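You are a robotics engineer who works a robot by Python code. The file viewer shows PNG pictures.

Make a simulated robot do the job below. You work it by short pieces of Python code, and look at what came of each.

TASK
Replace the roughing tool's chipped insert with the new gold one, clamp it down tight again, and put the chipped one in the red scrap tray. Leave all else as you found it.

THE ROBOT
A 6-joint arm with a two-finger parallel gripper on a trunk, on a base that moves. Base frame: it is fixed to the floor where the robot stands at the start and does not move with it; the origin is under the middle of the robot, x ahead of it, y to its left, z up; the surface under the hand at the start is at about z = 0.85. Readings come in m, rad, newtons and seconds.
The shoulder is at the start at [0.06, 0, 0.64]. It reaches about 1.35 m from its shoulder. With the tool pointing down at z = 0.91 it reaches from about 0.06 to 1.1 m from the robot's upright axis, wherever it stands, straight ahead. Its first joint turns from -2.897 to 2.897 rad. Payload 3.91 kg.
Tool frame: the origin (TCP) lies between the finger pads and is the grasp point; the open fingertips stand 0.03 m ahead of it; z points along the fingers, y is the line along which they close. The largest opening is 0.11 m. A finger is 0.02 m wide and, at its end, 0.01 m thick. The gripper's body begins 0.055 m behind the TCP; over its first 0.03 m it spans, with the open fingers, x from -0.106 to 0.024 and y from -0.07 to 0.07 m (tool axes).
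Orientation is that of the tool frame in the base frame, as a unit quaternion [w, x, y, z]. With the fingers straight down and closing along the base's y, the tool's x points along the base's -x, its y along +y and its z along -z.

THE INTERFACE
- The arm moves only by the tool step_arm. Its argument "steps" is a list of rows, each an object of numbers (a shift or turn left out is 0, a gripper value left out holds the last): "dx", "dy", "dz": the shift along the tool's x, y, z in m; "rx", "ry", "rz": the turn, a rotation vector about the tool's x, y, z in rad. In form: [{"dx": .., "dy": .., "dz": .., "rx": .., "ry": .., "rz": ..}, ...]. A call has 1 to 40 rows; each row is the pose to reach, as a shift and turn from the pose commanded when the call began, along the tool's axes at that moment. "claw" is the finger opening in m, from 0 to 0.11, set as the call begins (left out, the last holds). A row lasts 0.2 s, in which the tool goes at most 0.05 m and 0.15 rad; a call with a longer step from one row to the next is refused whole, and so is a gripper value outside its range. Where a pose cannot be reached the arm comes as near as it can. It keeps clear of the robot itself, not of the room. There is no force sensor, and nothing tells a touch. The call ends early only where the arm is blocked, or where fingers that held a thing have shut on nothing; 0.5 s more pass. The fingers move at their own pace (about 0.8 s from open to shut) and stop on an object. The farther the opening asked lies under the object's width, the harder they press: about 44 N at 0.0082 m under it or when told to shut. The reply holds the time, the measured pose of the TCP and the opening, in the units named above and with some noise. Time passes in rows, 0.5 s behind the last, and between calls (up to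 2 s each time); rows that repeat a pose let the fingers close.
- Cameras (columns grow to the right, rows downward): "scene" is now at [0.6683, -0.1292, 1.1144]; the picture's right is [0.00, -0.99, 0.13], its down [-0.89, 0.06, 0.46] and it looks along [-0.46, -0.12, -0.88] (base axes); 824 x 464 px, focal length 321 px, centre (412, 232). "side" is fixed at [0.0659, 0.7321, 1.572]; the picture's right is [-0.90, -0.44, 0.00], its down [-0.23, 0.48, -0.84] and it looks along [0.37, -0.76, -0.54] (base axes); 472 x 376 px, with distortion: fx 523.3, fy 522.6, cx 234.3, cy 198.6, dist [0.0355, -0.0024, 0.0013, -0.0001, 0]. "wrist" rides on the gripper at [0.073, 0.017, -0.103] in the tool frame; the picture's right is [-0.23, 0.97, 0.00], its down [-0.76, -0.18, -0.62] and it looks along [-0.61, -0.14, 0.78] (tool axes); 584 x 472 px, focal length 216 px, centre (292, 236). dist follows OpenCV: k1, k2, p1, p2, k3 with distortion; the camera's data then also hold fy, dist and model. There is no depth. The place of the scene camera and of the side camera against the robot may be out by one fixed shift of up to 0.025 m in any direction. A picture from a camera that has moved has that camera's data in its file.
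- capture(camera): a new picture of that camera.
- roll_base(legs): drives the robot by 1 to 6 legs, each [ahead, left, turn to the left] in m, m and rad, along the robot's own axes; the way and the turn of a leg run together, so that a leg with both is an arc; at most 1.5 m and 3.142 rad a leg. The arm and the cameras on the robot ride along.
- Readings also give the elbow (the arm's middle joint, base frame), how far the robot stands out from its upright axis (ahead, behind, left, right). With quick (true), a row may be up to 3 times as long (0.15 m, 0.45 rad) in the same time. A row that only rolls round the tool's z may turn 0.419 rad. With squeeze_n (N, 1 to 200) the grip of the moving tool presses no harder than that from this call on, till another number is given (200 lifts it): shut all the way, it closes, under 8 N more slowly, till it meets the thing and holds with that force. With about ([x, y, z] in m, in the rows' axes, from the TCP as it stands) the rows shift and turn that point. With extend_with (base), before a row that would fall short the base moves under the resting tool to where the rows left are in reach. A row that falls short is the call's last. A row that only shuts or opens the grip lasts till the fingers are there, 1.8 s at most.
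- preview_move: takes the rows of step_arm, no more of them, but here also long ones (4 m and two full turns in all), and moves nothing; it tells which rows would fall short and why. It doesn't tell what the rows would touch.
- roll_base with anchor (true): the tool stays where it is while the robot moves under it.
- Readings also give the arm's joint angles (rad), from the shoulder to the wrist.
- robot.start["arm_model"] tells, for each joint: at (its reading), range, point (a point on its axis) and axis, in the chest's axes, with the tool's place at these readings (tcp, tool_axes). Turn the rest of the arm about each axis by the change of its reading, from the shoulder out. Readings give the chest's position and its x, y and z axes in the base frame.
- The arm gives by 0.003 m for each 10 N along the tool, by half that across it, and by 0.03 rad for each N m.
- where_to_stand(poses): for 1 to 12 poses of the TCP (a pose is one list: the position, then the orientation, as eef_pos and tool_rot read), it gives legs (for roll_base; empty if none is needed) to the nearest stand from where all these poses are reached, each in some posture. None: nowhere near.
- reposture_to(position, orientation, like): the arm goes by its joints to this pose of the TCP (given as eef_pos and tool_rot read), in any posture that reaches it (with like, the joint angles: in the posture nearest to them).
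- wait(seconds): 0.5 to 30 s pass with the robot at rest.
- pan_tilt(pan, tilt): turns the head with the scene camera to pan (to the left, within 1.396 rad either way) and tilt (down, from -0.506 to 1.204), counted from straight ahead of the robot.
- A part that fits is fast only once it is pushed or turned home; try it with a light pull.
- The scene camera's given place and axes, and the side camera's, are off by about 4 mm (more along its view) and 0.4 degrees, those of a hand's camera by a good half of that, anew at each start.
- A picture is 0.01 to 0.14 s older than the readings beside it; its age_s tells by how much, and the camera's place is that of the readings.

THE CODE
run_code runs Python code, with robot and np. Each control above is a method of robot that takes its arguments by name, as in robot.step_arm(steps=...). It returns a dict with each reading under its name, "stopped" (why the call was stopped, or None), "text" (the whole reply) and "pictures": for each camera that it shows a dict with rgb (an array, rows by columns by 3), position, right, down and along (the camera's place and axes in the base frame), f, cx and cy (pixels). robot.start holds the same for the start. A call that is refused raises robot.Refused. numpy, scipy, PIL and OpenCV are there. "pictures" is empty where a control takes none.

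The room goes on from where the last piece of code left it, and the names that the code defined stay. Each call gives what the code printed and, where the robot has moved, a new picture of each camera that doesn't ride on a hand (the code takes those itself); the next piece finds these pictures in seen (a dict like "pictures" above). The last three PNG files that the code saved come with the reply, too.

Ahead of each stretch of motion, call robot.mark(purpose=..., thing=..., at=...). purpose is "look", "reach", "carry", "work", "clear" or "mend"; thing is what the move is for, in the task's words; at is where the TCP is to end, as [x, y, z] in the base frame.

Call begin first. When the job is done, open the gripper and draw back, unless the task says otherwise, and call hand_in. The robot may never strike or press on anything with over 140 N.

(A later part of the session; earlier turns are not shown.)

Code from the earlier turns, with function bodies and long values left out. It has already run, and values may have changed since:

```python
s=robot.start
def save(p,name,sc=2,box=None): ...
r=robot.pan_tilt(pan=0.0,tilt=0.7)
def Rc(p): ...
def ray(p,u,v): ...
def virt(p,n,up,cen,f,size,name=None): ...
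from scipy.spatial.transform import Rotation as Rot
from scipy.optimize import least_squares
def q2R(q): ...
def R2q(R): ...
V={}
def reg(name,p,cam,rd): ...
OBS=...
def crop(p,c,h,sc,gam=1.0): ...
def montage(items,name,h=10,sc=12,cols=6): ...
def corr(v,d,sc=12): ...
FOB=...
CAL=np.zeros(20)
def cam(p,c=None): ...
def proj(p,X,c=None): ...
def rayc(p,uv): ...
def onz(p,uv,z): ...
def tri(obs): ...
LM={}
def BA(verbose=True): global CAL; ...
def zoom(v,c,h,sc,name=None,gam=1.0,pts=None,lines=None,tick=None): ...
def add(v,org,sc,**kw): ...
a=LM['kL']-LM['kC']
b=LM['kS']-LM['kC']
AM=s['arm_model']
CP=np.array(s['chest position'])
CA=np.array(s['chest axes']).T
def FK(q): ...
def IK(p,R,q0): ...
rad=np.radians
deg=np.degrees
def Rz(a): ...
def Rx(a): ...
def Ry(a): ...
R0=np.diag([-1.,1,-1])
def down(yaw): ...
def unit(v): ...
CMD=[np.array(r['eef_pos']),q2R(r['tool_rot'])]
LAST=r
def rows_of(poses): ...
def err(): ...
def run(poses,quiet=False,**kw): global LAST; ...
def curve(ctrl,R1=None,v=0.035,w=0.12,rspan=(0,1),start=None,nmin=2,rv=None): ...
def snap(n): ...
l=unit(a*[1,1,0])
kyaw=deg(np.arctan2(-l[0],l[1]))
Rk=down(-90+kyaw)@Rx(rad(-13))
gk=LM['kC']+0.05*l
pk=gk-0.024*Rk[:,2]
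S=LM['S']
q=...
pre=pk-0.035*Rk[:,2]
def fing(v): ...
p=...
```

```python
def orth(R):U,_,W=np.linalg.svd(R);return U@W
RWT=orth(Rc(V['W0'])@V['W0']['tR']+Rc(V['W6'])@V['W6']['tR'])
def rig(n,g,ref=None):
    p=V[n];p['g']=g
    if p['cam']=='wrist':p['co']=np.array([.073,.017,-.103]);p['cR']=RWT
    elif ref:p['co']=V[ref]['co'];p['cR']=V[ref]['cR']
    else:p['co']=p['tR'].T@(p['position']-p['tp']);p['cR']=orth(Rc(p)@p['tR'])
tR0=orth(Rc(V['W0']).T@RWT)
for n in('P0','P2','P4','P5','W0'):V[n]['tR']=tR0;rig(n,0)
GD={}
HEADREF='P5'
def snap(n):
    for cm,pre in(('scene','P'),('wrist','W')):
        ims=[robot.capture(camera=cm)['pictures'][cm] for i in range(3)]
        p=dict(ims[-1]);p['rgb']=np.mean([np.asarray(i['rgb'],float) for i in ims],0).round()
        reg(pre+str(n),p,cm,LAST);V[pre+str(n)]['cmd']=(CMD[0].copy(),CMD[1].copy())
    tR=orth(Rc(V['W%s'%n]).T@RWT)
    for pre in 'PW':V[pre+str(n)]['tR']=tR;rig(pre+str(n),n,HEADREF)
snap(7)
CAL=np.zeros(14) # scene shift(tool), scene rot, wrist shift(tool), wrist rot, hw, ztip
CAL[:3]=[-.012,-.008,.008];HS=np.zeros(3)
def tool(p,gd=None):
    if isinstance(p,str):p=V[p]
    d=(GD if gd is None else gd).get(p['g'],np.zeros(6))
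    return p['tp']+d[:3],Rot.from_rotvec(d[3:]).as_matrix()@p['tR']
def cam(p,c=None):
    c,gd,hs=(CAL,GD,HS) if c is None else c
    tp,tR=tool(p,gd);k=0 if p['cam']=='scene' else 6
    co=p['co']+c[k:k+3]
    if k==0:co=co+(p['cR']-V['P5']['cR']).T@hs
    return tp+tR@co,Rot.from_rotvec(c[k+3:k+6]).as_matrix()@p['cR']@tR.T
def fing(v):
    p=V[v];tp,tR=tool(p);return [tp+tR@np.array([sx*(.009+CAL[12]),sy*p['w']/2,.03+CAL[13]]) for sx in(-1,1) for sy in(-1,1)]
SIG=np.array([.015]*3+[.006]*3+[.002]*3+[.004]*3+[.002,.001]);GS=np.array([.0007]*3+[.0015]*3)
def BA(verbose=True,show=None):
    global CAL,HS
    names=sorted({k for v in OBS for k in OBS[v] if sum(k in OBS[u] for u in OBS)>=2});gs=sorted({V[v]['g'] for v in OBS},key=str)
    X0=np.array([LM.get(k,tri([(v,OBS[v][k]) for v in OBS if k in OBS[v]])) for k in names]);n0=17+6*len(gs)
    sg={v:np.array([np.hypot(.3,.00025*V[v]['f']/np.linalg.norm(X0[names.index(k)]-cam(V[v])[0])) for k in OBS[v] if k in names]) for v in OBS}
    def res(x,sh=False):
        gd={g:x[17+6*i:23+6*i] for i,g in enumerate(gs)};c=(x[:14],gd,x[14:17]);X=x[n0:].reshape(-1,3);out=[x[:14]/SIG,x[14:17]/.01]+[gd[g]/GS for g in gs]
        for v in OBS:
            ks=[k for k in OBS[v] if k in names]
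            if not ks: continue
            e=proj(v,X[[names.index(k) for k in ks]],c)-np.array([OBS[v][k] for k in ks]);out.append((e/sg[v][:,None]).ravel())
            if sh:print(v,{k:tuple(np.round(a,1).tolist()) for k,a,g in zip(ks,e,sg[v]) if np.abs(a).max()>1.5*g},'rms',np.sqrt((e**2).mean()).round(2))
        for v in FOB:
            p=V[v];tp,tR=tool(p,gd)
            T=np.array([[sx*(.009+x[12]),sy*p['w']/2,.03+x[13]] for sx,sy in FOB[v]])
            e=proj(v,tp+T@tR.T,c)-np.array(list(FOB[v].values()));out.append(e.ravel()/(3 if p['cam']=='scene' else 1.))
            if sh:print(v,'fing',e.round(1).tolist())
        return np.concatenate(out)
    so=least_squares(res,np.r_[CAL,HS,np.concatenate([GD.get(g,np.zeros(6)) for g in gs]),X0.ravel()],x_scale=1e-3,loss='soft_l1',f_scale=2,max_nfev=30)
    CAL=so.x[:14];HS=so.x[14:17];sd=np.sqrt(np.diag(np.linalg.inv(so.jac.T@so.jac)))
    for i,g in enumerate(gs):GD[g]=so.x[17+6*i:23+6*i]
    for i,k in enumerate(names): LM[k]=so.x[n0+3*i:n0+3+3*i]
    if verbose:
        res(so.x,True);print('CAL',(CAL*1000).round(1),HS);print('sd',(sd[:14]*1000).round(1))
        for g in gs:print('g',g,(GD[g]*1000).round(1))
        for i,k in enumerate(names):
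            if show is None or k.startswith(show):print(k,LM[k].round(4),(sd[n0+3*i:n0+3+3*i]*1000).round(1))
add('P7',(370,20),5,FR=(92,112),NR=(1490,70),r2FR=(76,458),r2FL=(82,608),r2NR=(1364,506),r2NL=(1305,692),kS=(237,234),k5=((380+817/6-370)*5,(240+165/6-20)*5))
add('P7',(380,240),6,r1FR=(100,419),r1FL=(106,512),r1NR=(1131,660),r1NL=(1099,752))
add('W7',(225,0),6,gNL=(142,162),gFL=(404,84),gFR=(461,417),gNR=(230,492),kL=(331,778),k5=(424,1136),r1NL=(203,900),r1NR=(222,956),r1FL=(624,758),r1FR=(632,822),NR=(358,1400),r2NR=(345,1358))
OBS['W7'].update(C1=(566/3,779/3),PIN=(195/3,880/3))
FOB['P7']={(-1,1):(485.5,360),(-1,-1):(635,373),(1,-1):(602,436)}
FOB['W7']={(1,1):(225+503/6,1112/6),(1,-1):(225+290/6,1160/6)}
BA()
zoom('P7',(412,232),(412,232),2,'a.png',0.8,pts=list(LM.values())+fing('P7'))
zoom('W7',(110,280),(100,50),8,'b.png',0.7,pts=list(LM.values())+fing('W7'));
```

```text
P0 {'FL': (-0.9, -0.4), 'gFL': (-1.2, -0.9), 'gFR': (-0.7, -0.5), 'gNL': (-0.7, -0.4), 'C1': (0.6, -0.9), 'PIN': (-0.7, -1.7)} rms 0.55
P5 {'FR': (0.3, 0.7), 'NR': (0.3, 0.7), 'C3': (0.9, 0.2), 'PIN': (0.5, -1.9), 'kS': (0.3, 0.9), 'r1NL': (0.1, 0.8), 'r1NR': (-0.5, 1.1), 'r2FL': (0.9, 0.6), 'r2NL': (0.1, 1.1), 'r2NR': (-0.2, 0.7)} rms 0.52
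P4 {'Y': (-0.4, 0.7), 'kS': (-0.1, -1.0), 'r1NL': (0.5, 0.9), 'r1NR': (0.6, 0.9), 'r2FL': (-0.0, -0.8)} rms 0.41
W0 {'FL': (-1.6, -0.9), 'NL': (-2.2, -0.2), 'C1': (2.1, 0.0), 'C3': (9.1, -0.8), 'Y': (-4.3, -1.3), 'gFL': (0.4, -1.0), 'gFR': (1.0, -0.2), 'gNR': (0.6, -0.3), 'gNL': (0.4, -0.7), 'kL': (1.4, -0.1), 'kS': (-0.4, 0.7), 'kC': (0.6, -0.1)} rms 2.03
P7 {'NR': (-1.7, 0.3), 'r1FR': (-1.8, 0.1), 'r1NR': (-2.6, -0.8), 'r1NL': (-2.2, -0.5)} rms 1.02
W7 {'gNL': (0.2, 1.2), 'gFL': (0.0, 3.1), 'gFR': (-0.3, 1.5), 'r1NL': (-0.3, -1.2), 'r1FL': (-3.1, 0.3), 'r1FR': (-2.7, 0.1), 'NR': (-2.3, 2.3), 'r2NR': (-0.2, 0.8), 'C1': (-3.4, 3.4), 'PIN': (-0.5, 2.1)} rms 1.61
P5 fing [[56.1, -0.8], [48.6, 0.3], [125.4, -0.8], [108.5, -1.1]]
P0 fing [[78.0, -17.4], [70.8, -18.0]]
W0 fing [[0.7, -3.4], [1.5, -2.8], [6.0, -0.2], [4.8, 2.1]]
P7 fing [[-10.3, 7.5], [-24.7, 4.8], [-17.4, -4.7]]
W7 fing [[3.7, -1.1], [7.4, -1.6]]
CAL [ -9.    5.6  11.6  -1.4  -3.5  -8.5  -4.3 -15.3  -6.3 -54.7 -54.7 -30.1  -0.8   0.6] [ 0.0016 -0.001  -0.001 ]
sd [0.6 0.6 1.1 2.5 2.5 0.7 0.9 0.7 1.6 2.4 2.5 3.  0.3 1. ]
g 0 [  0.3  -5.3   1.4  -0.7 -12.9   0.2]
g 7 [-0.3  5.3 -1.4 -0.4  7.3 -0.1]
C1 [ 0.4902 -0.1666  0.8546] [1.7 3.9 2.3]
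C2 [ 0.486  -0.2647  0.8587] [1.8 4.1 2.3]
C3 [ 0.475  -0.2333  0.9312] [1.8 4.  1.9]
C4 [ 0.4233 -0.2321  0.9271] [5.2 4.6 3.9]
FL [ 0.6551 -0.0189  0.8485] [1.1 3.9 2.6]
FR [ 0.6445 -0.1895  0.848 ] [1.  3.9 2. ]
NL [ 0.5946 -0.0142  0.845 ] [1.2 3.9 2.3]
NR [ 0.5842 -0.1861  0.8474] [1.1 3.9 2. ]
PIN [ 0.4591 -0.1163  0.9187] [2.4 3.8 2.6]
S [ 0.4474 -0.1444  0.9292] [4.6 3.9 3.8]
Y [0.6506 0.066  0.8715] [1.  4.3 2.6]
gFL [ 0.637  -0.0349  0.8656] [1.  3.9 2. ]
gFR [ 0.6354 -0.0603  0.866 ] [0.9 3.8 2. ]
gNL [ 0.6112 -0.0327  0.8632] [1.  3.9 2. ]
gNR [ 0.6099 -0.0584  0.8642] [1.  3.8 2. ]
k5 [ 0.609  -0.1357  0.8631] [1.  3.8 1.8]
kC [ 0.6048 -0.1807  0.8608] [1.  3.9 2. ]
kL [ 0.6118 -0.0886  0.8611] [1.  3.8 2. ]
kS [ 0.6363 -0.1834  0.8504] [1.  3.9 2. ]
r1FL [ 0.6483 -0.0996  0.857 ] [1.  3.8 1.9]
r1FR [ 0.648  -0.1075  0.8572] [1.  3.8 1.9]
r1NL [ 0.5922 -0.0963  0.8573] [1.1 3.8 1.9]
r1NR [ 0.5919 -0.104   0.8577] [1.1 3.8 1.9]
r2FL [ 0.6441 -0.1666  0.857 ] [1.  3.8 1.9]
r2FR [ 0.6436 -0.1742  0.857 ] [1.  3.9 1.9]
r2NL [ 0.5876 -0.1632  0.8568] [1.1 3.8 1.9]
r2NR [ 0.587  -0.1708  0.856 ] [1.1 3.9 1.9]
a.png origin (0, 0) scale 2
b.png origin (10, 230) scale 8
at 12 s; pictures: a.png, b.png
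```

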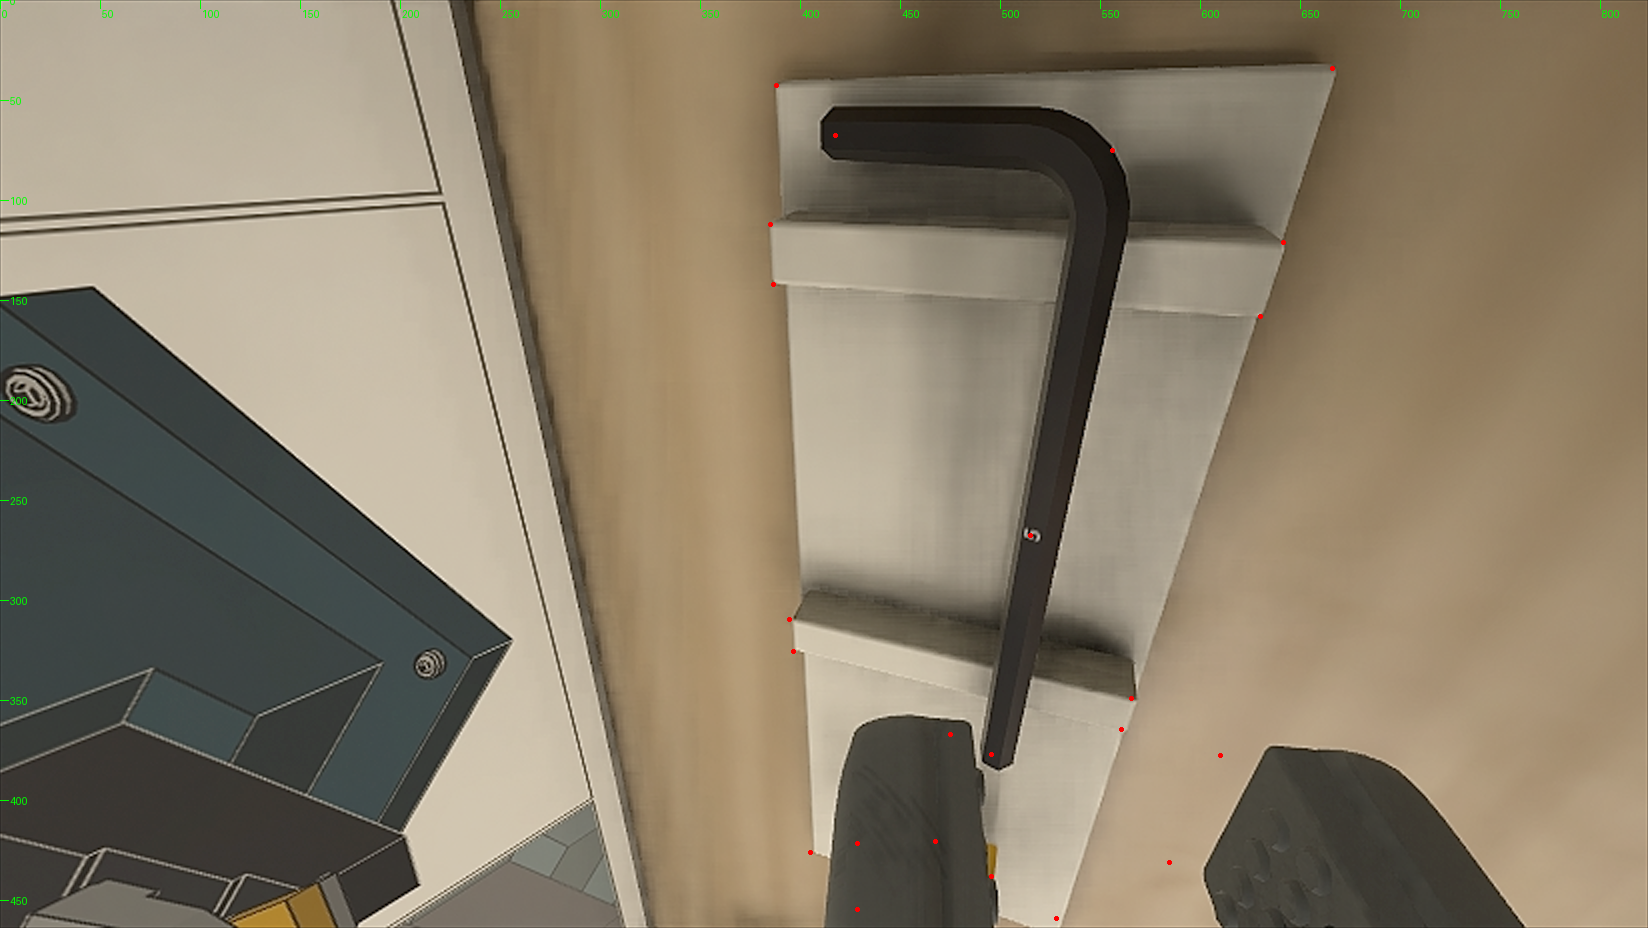

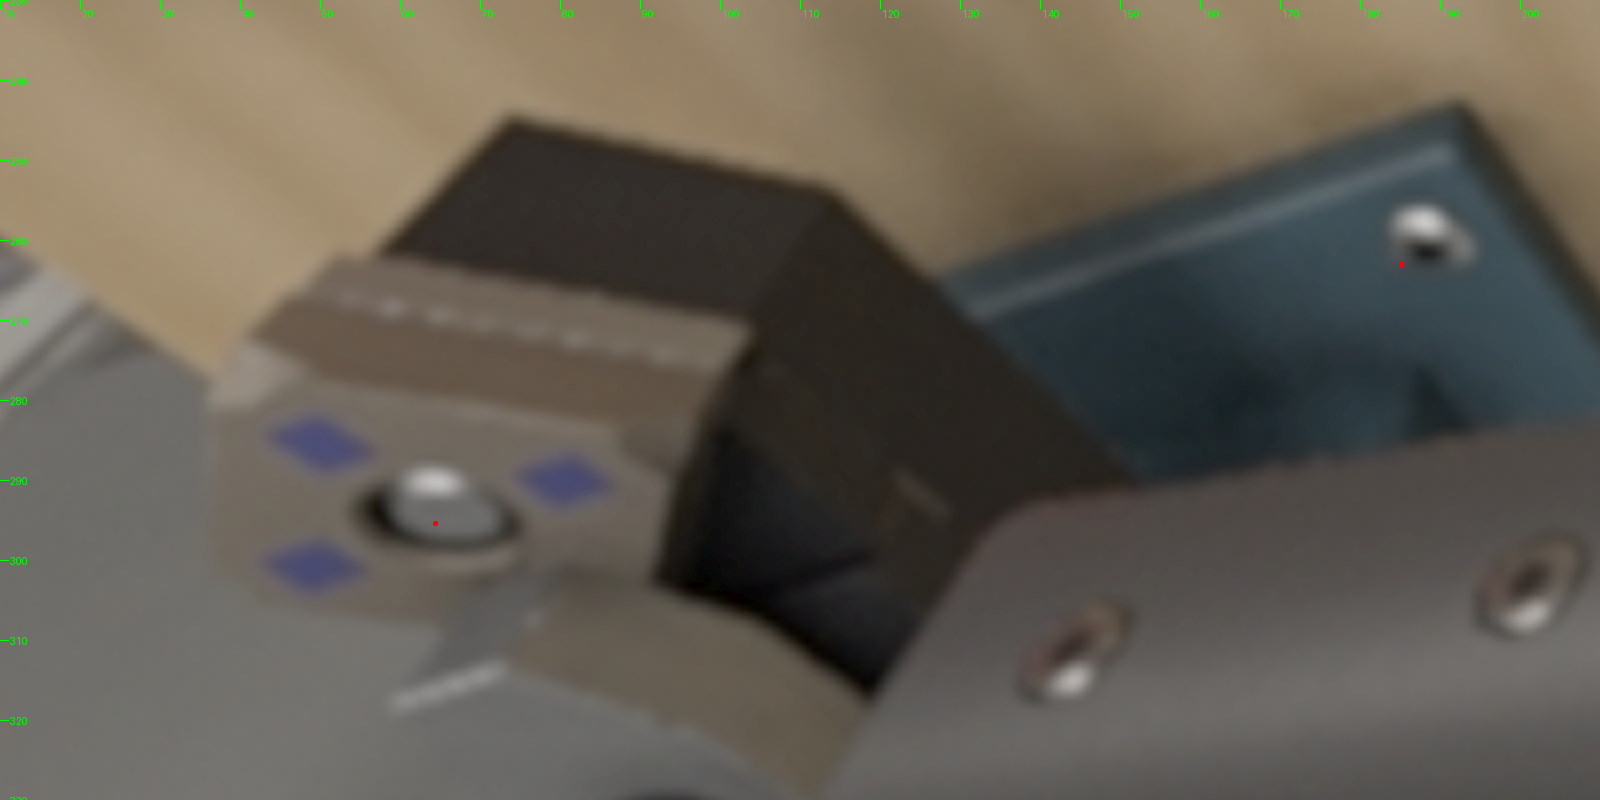

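```python
CAL=np.zeros(20);CAL[14:17]=[.012,-.008,-.011];HS=np.zeros(3);GD={}
def cam(p,c=None):
    c,gd,hs=(CAL,GD,HS) if c is None else c
    tp,tR=tool(p,gd);k=0 if p['cam']=='scene' else 6
    co=p['co']+c[k:k+3]
    if k==0:co=co+(p['cR']-V['P5']['cR']).T@hs
    return tp+tR@co+(c[14:17] if k==0 else c[17:20]),Rot.from_rotvec(c[k+3:k+6]).as_matrix()@p['cR']@tR.T
SIG=np.array([.004]*3+[.006]*3+[.002]*3+[.004]*3+[.002,.001]+[.015]*3+[.002]*3)
def BA(verbose=True,show=None):
    global CAL,HS
    names=sorted({k for v in OBS for k in OBS[v] if sum(k in OBS[u] for u in OBS)>=2});gs=sorted({V[v]['g'] for v in OBS},key=str)
    X0=np.array([LM.get(k,tri([(v,OBS[v][k]) for v in OBS if k in OBS[v]])) for k in names]);n0=23+6*len(gs)
    sg={v:np.array([np.hypot(.3,.0002*V[v]['f']/np.linalg.norm(X0[names.index(k)]-cam(V[v])[0])) for k in OBS[v] if k in names]) for v in OBS}
    def res(x,sh=False):
        gd={g:x[23+6*i:29+6*i] for i,g in enumerate(gs)};c=(x[:20],gd,x[20:23]);X=x[n0:].reshape(-1,3);out=[x[:20]/SIG,x[20:23]/.004]+[gd[g]/GS for g in gs]
        for v in OBS:
            ks=[k for k in OBS[v] if k in names]
            if not ks: continue
            e=proj(v,X[[names.index(k) for k in ks]],c)-np.array([OBS[v][k] for k in ks]);out.append((e/sg[v][:,None]).ravel())
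            if sh:print(v,{k:tuple(np.round(a,1).tolist()) for k,a,g in zip(ks,e,sg[v]) if np.abs(a).max()>1.5*g},'rms',np.sqrt((e**2).mean()).round(2))
        for v in FOB:
            p=V[v];tp,tR=tool(p,gd)
            T=np.array([[sx*(.009+x[12]),sy*p['w']/2,.03+x[13]] for sx,sy in FOB[v]])
            e=proj(v,tp+T@tR.T,c)-np.array(list(FOB[v].values()));out.append(e.ravel()/(3 if p['cam']=='scene' else 1.))
            if sh:print(v,'fing',e.round(1).tolist())
        return np.concatenate(out)
    so=least_squares(res,np.r_[CAL,HS,np.concatenate([GD.get(g,np.zeros(6)) for g in gs]),X0.ravel()],x_scale=1e-3,loss='soft_l1',f_scale=2,max_nfev=30)
    CAL=so.x[:20];HS=so.x[20:23];sd=np.sqrt(np.diag(np.linalg.inv(so.jac.T@so.jac)))
    for i,g in enumerate(gs):GD[g]=so.x[23+6*i:29+6*i]
    for i,k in enumerate(names): LM[k]=so.x[n0+3*i:n0+3+3*i]
    if verbose:
        res(so.x,True);print('CAL',(CAL*1000).round(1),HS);print('sd',(sd[:20]*1000).round(1))
        for g in gs:print('g',g,(GD[g]*1000).round(1))
        for i,k in enumerate(names):
            if show is None or k.startswith(show):print(k,LM[k].round(4),(sd[n0+3*i:n0+3+3*i]*1000).round(1))
add('W7',(10,230),8,bT=(320,443),bF=(565,480),bN=(314,566),PIN=(440,514),hF=(830,189),hT=(512,118),shF=(755,324),shT=(338,253),cnF=(503,668),cnN=(393,706),C1=(1430,238))
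add('P5',(425,305),14,bT=(206,594),bF=(383,505),bN=(345,719),PIN=(358,607),hF=(390,60),hT=(130,203),shF=(408,243),cnF=(496,718),cnN=(482,812))
add('P0',(345,322),14,bT=(154,714),bF=(315,588),bN=(316,811),PIN=(312,692),hF=(313,118),hT=(73,315),shF=(314,328),cnF=(442,795),cnN=(440,882))
LM={}
BA()
```

```text
P0 {} rms 0.19
P5 {} rms 0.19
P4 {'Y': (-0.9, -0.1)} rms 0.2
W0 {'FR': (0.4, -0.6), 'NL': (-0.6, -0.2), 'kS': (-0.6, 0.1)} rms 0.3
P7 {} rms 0.3
W7 {'r1NL': (0.1, -0.8), 'r2NR': (1.6, -0.4)} rms 0.33
P5 fing [[0.1, -0.6], [-0.9, -0.4], [-2.1, -0.5], [-0.0, -1.2]]
P0 fing [[0.5, -0.0], [1.4, -0.1]]
W0 fing [[-1.2, -1.4], [-0.4, 1.3], [-0.0, -0.6], [0.3, 2.5]]
P7 fing [[3.6, 3.6], [-3.9, 2.3], [-1.8, -0.9]]
W7 fing [[-2.3, 1.4], [0.6, 0.3]]
CAL [-1.7 -3.6  0.2 -3.7  9.9 -6.5  0.2 -1.2  0.1 -0.6 -1.5 -0.6 -0.2  0.2 12.5 -6.6 -8.9  0.6  0.  -0.2] [ 0.0016 -0.0003 -0.0037]
sd [0.6 0.6 3.8 1.7 1.7 0.5 0.6 0.5 1.5 2.3 1.8 1.9 0.2 0.9 0.5 0.6 3.9 0.3 0.4 1.5]
g 0 [-0.3  0.2 -0.7  1.  -0.3  0.4]
g 7 [ 0.3 -0.2  0.7 -0.7  0.5 -0.4]
C1 [ 0.4971 -0.1705  0.8629] [0.9 0.7 1.5]
C2 [ 0.4908 -0.2676  0.8626] [1.  1.  1.7]
C3 [ 0.4765 -0.2399  0.9307] [1.  0.8 1.3]
C4 [ 0.4285 -0.2372  0.9297] [4.3 2.1 3.3]
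FL [ 0.6578 -0.0273  0.855 ] [0.7 0.8 1.6]
FR [ 0.6473 -0.1937  0.8534] [0.6 0.7 1.4]
NL [ 0.5991 -0.023   0.8536] [0.7 0.8 1.5]
NR [ 0.5887 -0.1901  0.8535] [0.7 0.7 1.4]
PIN [ 0.4589 -0.1228  0.9205] [1.2 0.7 1.5]
S [ 0.4535 -0.1506  0.9334] [3.8 0.8 3.1]
Y [0.6538 0.0559 0.8784] [0.7 1.2 1.6]
bF [ 0.4683 -0.1237  0.921 ] [1.2 0.6 1.4]
bN [ 0.4501 -0.1224  0.9214] [1.3 0.7 1.5]
bT [ 0.4595 -0.1137  0.921 ] [1.2 0.7 1.5]
cnF [ 0.4631 -0.1304  0.9311] [1.2 0.6 1.4]
cnN [ 0.455 -0.13   0.931] [1.3 0.7 1.4]
gFL [ 0.6398 -0.0431  0.8706] [0.6 0.7 1.4]
gFR [ 0.6382 -0.0677  0.8702] [0.6 0.7 1.4]
gNL [ 0.6151 -0.0413  0.8702] [0.6 0.7 1.4]
gNR [ 0.6136 -0.0658  0.8702] [0.6 0.7 1.4]
hF [ 0.4748 -0.1241  0.8907] [1.2 0.7 1.6]
hT [ 0.461  -0.1079  0.8912] [1.3 0.7 1.6]
k5 [ 0.6124 -0.1415  0.8679] [0.6 0.6 1.3]
kC [ 0.6086 -0.1853  0.8658] [0.7 0.7 1.5]
kL [ 0.6151 -0.0953  0.866 ] [0.6 0.6 1.4]
kS [ 0.6393 -0.1878  0.8557] [0.6 0.7 1.4]
r1FL [ 0.6508 -0.1064  0.8622] [0.6 0.6 1.3]
r1FR [ 0.6505 -0.114   0.8623] [0.6 0.6 1.3]
r1NL [ 0.5961 -0.1031  0.8617] [0.6 0.6 1.3]
r1NR [ 0.5957 -0.1105  0.8621] [0.6 0.6 1.3]
r2FL [ 0.6468 -0.1715  0.8622] [0.6 0.6 1.3]
r2FR [ 0.6463 -0.1789  0.862 ] [0.6 0.6 1.3]
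r2NL [ 0.5921 -0.1682  0.8625] [0.7 0.6 1.4]
r2NR [ 0.5913 -0.1755  0.8618] [0.7 0.6 1.4]
shF [ 0.4763 -0.1245  0.9083] [1.1 0.7 1.5]
at 12 s; pictures: none, as the robot has not moved
```

```python
def sync():CMD[0]=np.array(LAST['eef_pos']);CMD[1]=q2R(LAST['tool_rot'])
def grip(w,n=1,**kw):return run([(CMD[0].copy(),CMD[1])]*n,claw=w,**kw)
sync()
l=unit((LM['kL']-LM['kC'])*[1,1,0]);kyaw=deg(np.arctan2(-l[0],l[1]))
KEY0={k:LM[k].copy() for k in('kC','kL','kS')}
Rk=down(-90+kyaw)@Rx(rad(-12.5));gk=LM['kC']+0.05*l;gk[2]=0.8652;pk=gk-0.0235*Rk[:,2]-GD[7][:3]
print(pk)
run(curve([pk],Rk,v=0.015),claw=0.015)
grip(0.0)
snap(8)
zoom('P8',(412,232),(412,232),2,'a.png',0.7)
zoom('W8',(300,200),(100,80),6,'b.png',0.7);
```

```text
[ 0.6068 -0.1348  0.8874]
t 12.9 n 4 pos [0.6083, -0.1347, 0.8889] w 0.0149 err mm [1.5 0.1 1.5] mrad [-0.  3. -3.] q [0.255, -0.099, 0.0, 2.019, 0.045, 1.007, 1.368] stopped None
t 13.5 n 1 pos [0.6085, -0.1351, 0.8886] w 0.0044 err mm [ 1.7 -0.3  1.2] mrad [-2.  4. -4.] q [0.257, -0.098, 0.0, 2.018, 0.045, 1.007, 1.368] stopped None
a.png origin (0, 0) scale 2
b.png origin (200, 120) scale 6
at 14 s; pictures: scene, side, a.png, b.png
```

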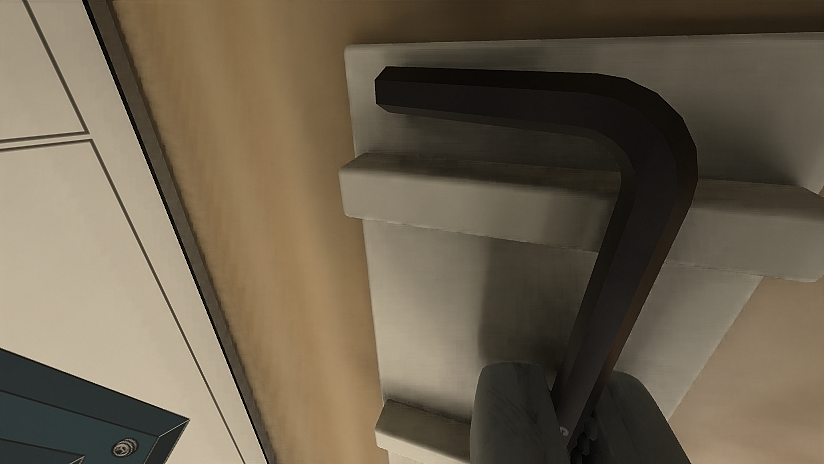

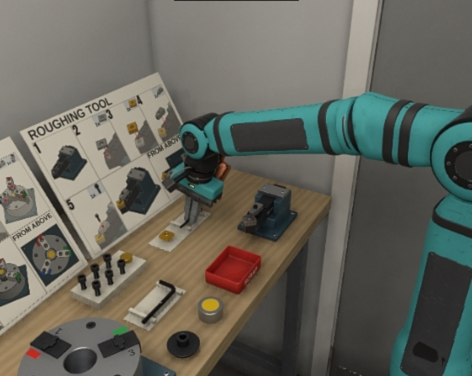

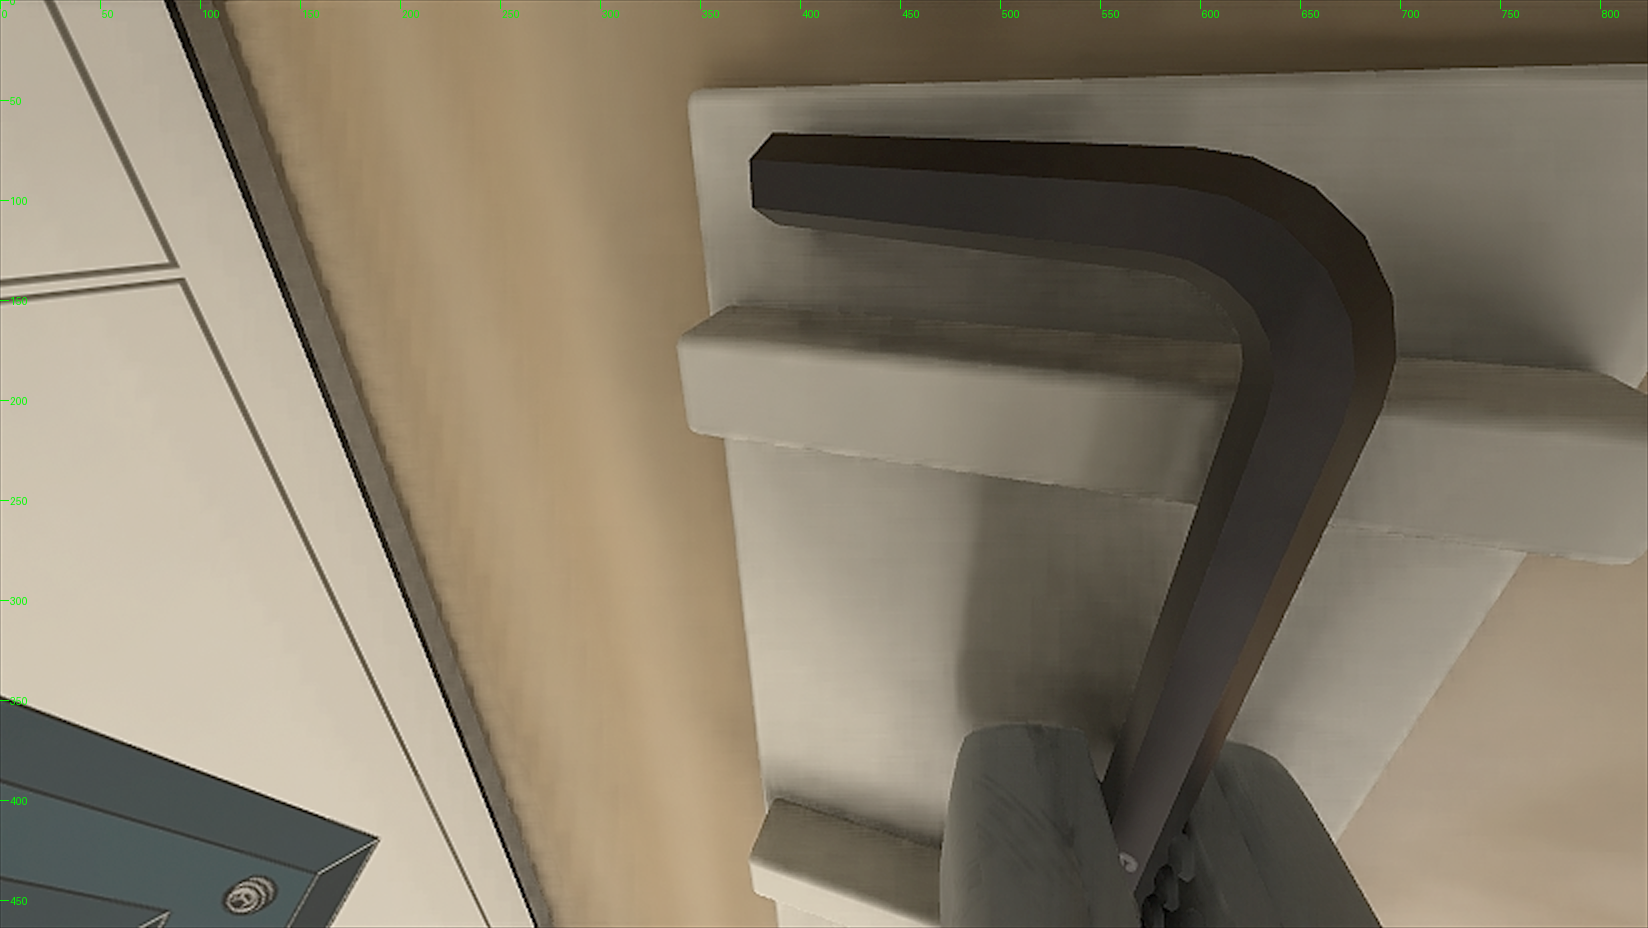

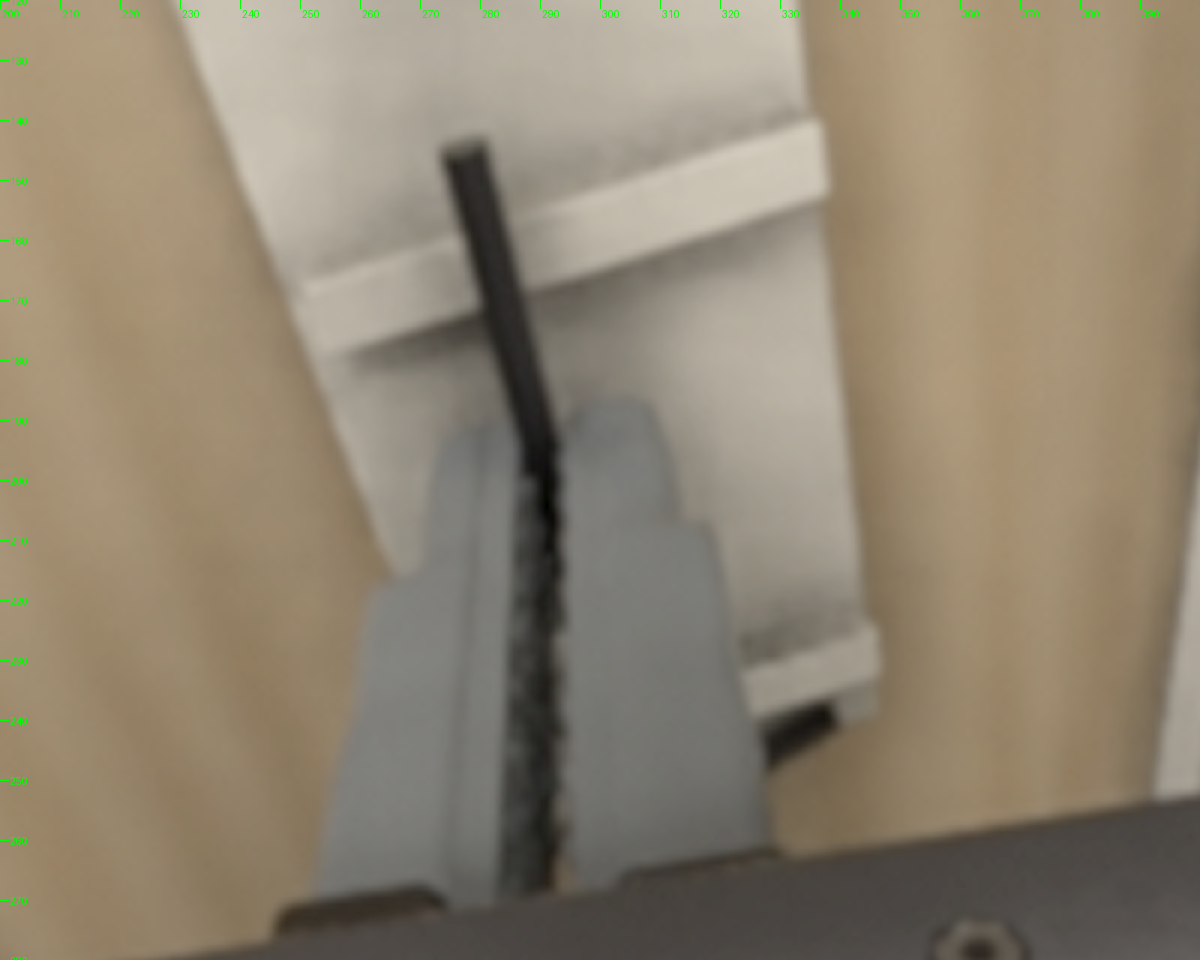

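```python
add('P8',(0,0),2,FR=(688,94),r2FR=(677,345),r2FL=(690,433))
add('W8',(200,120),6,r1NL=(296,286),r1NR=(320,358),r1FL=(822,118),r1FR=(831,193),r2FL=(878,622),r2FR=(882,674))
BA(show=('FR','r1F'))
HR=0.0025/np.cos(np.pi/6)
def keymodel(x):
    # x: corner(3) in tool frame, rotvec(3), short length ; key axes: l (to free end), s (to tip), n
    R=Rot.from_rotvec(x[3:6]).as_matrix()@np.array([[1,0,0],[0,.8660254,.5],[0,-.5,.8660254]]).T
    C=x[:3];l,s_,n=R.T;an=np.arange(6)*np.pi/3
    so=HR*(-np.cos(an)[:,None]*l-np.sin(an)[:,None]*n);lo=HR*(-np.cos(an)[:,None]*s_-np.sin(an)[:,None]*n)
    return dict(C=C,R=R,tip=C+x[6]*s_,end=C+.09*l,S=[(C+.009*s_+o,C+x[6]*s_+o) for o in so],L=[(C+.009*l+o,C+.09*l+o) for o in lo],Sc=(C,C+x[6]*s_),Lc=(C,C+.09*l))
def t2w(v,X):tp,tR=tool(v);return tp+np.asarray(X)@tR.T
def w2t(v,X):tp,tR=tool(v);return (np.asarray(X)-tp)@tR
def pl(v,seg,uv):
    a,b=proj(v,t2w(v,np.array(seg)));d=unit(b-a);return d[0]*(uv[1]-a[1])-d[1]*(uv[0]-a[0])
def keylines(v,x):
    m=keymodel(x);return [t2w(v,e) for e in m['S'][:5]+m['L'][:5]+[m['S'][5],m['L'][5]]]+[t2w(v,[e[1] for e in m['S']+m['S'][:1]]),t2w(v,[e[1] for e in m['L']+m['L'][:1]])]
def res8(x):
    m=keymodel(x);o=[];h=lambda a,b:np.array([a,b])/2;g=lambda a,b:np.array([200+a/6,120+b/6])
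    for i,uv in enumerate([(773,132),(750,160),(752,207),(778,225)]):o+=list(proj('P8',t2w('P8',m['S'][i][1]))-h(*uv))
    for i,uv in enumerate([(1195,147),(1180,186),(1160,253),(1160,273)]):o.append(pl('P8',m['S'][i],h(*uv)))
    for i,uv in[(3,(1240,380)),(3,(1105,775)),(2,(1270,390)),(1,(1355,385)),(0,(1385,403)),(0,(1230,738))]:o.append(pl('P8',m['L'][i],h(*uv)))
    o+=list(2*(proj('W8',t2w('W8',m['end']))-g(464,147)));o.append(2*pl('W8',m['Lc'],g(532,400)))
    o+=list(proj('W8',t2w('W8',m['tip']))-g(836,718))
    return np.array(o)
so=least_squares(res8,[-.05,0,.0235,0,0,0,.0325],x_scale=1e-3);KX=so.x;print(KX,so.fun.round(1));m=keymodel(KX);print(m['tip'],m['R'],t2w('P8',m['C']),t2w('P8',m['tip']))
zoom('P8',(540,250),(200,210),3,'a.png',0.6,lines=keylines('P8',KX));
```

```text
P0 {} rms 0.19
P5 {'r1NR': (-0.4, 0.6)} rms 0.19
P4 {'Y': (-0.8, -0.1)} rms 0.22
W0 {'FR': (0.4, -0.5), 'NL': (-0.6, -0.2), 'kS': (-0.5, 0.2)} rms 0.29
P7 {} rms 0.34
W7 {'r1NL': (0.1, -0.9), 'r2NR': (1.7, -0.4)} rms 0.34
P8 {} rms 0.75
W8 {'r2FL': (-0.4, 1.2)} rms 0.43
P5 fing [[0.4, -0.7], [-0.7, -0.5], [-1.9, -0.4], [0.2, -1.1]]
P0 fing [[0.5, 0.1], [1.4, -0.0]]
W0 fing [[-1.2, -1.6], [-0.3, 1.1], [0.0, -0.7], [0.3, 2.5]]
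P7 fing [[3.5, 3.7], [-4.2, 2.5], [-1.9, -0.8]]
W7 fing [[-2.2, 1.3], [0.7, 0.3]]
CAL [-1.7 -3.6 -0.3 -4.1 10.4 -6.4  0.  -1.3  0.1 -1.1 -1.2 -1.8 -0.2  0.1 12.5 -6.6 -9.2  0.6  0.1 -0. ] [ 0.0017 -0.0004 -0.0037]
sd [0.5 0.6 3.8 1.7 1.7 0.5 0.6 0.5 1.5 2.2 1.7 1.9 0.2 0.9 0.5 0.5 3.9 0.3 0.4 1.5]
g 0 [-0.1  0.3 -0.7  1.  -0.5  0.8]
g 7 [ 0.7  0.   0.6 -0.4  0.3 -0.2]
g 8 [-0.6 -0.4  0.1 -0.2  0.1 -0.6]
FR [ 0.6477 -0.1936  0.8531] [0.6 0.6 1.1]
r1FL [ 0.6512 -0.1061  0.8622] [0.6 0.6 1.1]
r1FR [ 0.6509 -0.1138  0.8622] [0.6 0.5 1.1]
[-0.0499  0.0001  0.0238  0.0118 -0.0033  0.0007  0.033 ] [ 0.3  0.4 -0.2 -0.1  0.2  0.  -0.2 -0.5 -0.3  0.4  0.3  0.2 -0.7 -0.1  0.3  0.9  0.  -1.2  0.2  1.9  0.7 -0.8 -1. ]
[-0.05    0.0285  0.0406] [[ 1.     -0.0023 -0.0025]
 [ 0.0007  0.8601 -0.5101]
 [ 0.0033  0.5101  0.8601]] [ 0.6095 -0.1857  0.8656] [ 0.6407 -0.188   0.8552]
a.png origin (340, 40) scale 3
at 14 s; pictures: a.png
```

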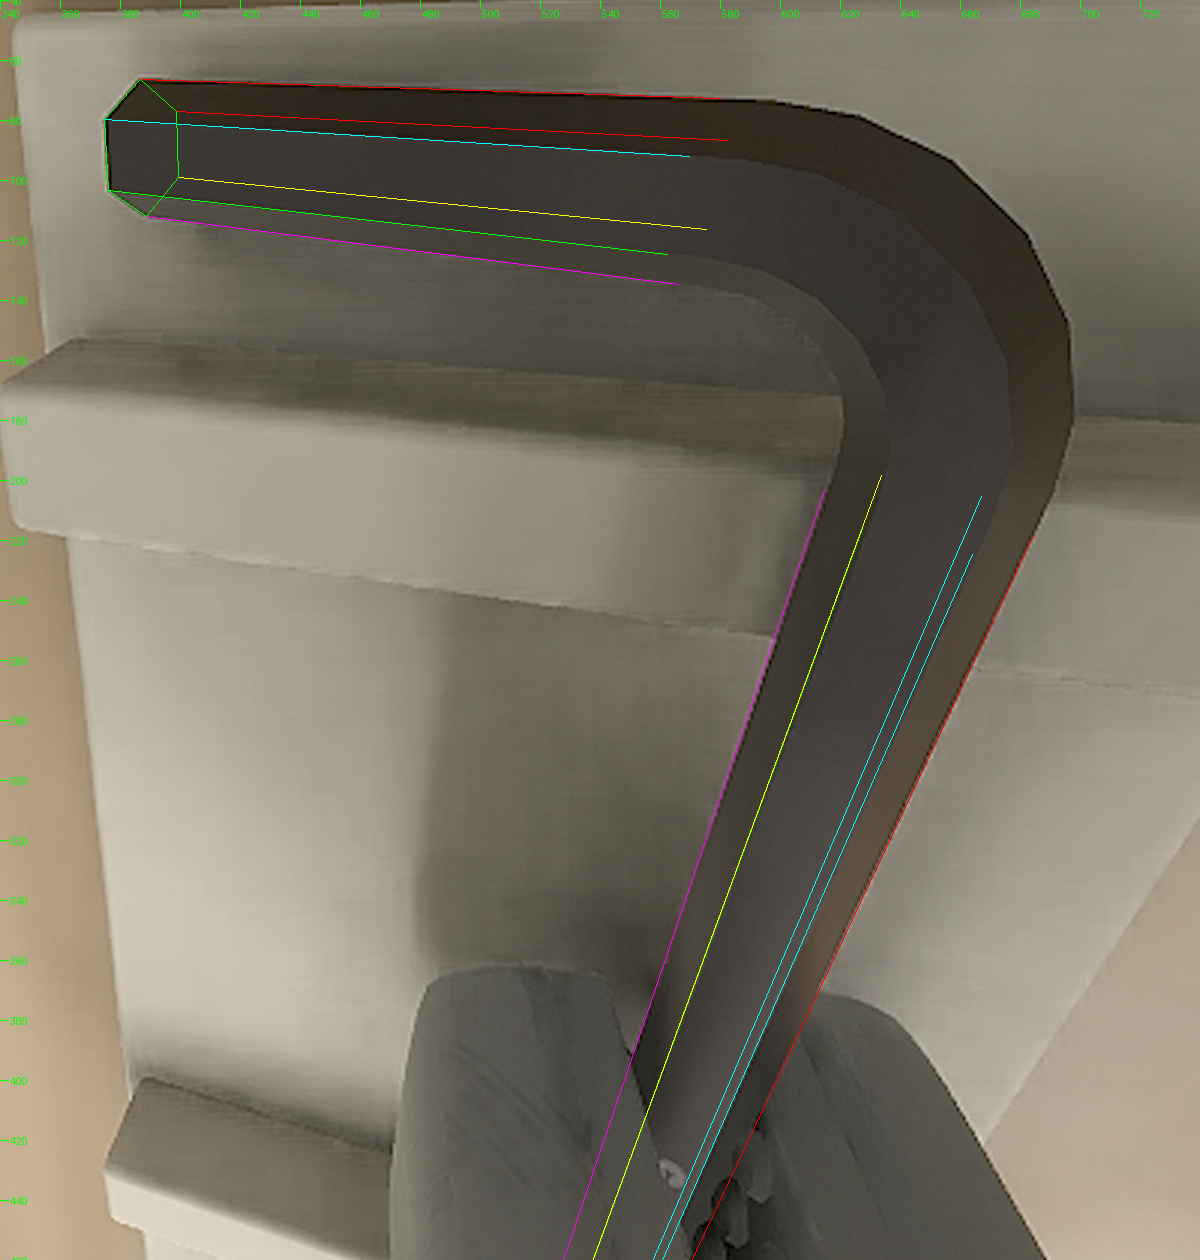

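```python
def boxpts(lo,hi,n=5):return np.array(np.meshgrid(*[np.linspace(a,b,n) for a,b in zip(lo,hi)])).reshape(3,-1).T
def parts(w,key=False):
    d=dict(f=np.r_[boxpts([-.01,w/2,-.055],[.01,w/2+.012,.03]),boxpts([-.01,-w/2-.012,-.055],[.01,-w/2,.03])],body=boxpts([-.03,-.07,-.12],[.03,.07,-.055],7),
      head=boxpts([-.115,-.045,-.14],[-.03,.045,-.055]),wc=boxpts([.055,0,-.125],[.095,.04,-.085]),wr=boxpts([-.05,-.05,-.25],[.05,.05,-.12]))
    if key:m=keymodel(KX);d['key']=np.r_[np.linspace(m['C'],m['tip'],6),np.linspace(m['C'],m['end'],8)]
    return d
BOX=dict(table=([.37,-.4,.8],[1.,1.,.851]),fix=([.405,-.285,.85],[.505,-.16,.932]),tool=([.44,-.18,.89],[.478,-.104,.937]),tray=([.40,-.085,.85],[.49,.02,.882]),chuck=([.42,.2,.85],[.63,.42,.98]))
def clear(poses,w=.01,key=False):
    best={}
    for p,R in poses:
        for k,P in parts(w,key).items():
            X=p+P@R.T
            for b,(lo,hi) in BOX.items():
                d=np.linalg.norm(np.maximum(0,np.maximum(lo-X,X-hi)),axis=1).min();best[k,b]=min(best.get((k,b),9),d)
            d=(-(X-[.70,-.15,.851])@unit([.85,-.06,-.52])).min();best[k,'board']=min(best.get((k,'board'),9),d)
    return {k:round(float(v),3) for k,v in best.items() if v<.03}
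def keypose(tip,ps):
    m=keymodel(KX);l=np.array([-np.sin(rad(ps)),np.cos(rad(ps)),0]);s_=np.array([0,0,-1.]);R=np.array([l,s_,np.cross(l,s_)]).T@m['R'].T
    return np.array(tip)-R@m['tip'],R
KEYPICK=(np.array(LAST['eef_pos']),V['P8']['tR'].copy());KX0=KX.copy()
S=onz('P5',OBS['P5']['S'],.937);print(S)
p1,R1=keypose(S+[0,0,.016],64)
path=curve([CMD[0]+[0,0,.09],p1+[.04,0,.035],p1],R1,rspan=(.08,.95))
c=clear(path[2:],.005,True);print(len(path),c)
if min(c.values())>.01:
    robot.mark(purpose='carry',thing='hex key to the clamp screw',at=keypose(S-[0,0,.003],64)[0].tolist())
    run(path);snap(9)
    zoom('P9',(412,232),(412,232),2,'a.png',0.7,lines=keylines('P9',KX)[-2:-1],pts=[S]+[LM[k] for k in('bT','bF','bN','PIN','cnF','cnN','C1','C2','C3')])
    zoom('W9',(292,180),(200,140),4,'b.png',0.7,pts=[S]+[LM[k] for k in('bT','bF','bN','PIN','cnF','cnN','C1','C2','C3')])
```

```text
[ 0.4585 -0.1496  0.937 ]
17 {('key', 'fix'): 0.023, ('key', 'tool'): 0.016}
t 17.5 n 17 pos [0.4228, -0.1081, 0.9999] w 0.0044 err mm [0.  1.2 1.6] mrad [2. 1. 2.] q [-0.112, -0.237, 0.0, 2.115, -0.855, 1.861, 0.576] stopped None
a.png origin (0, 0) scale 2
b.png origin (92, 40) scale 4
at 17 s; pictures: scene, side, a.png, b.png
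```

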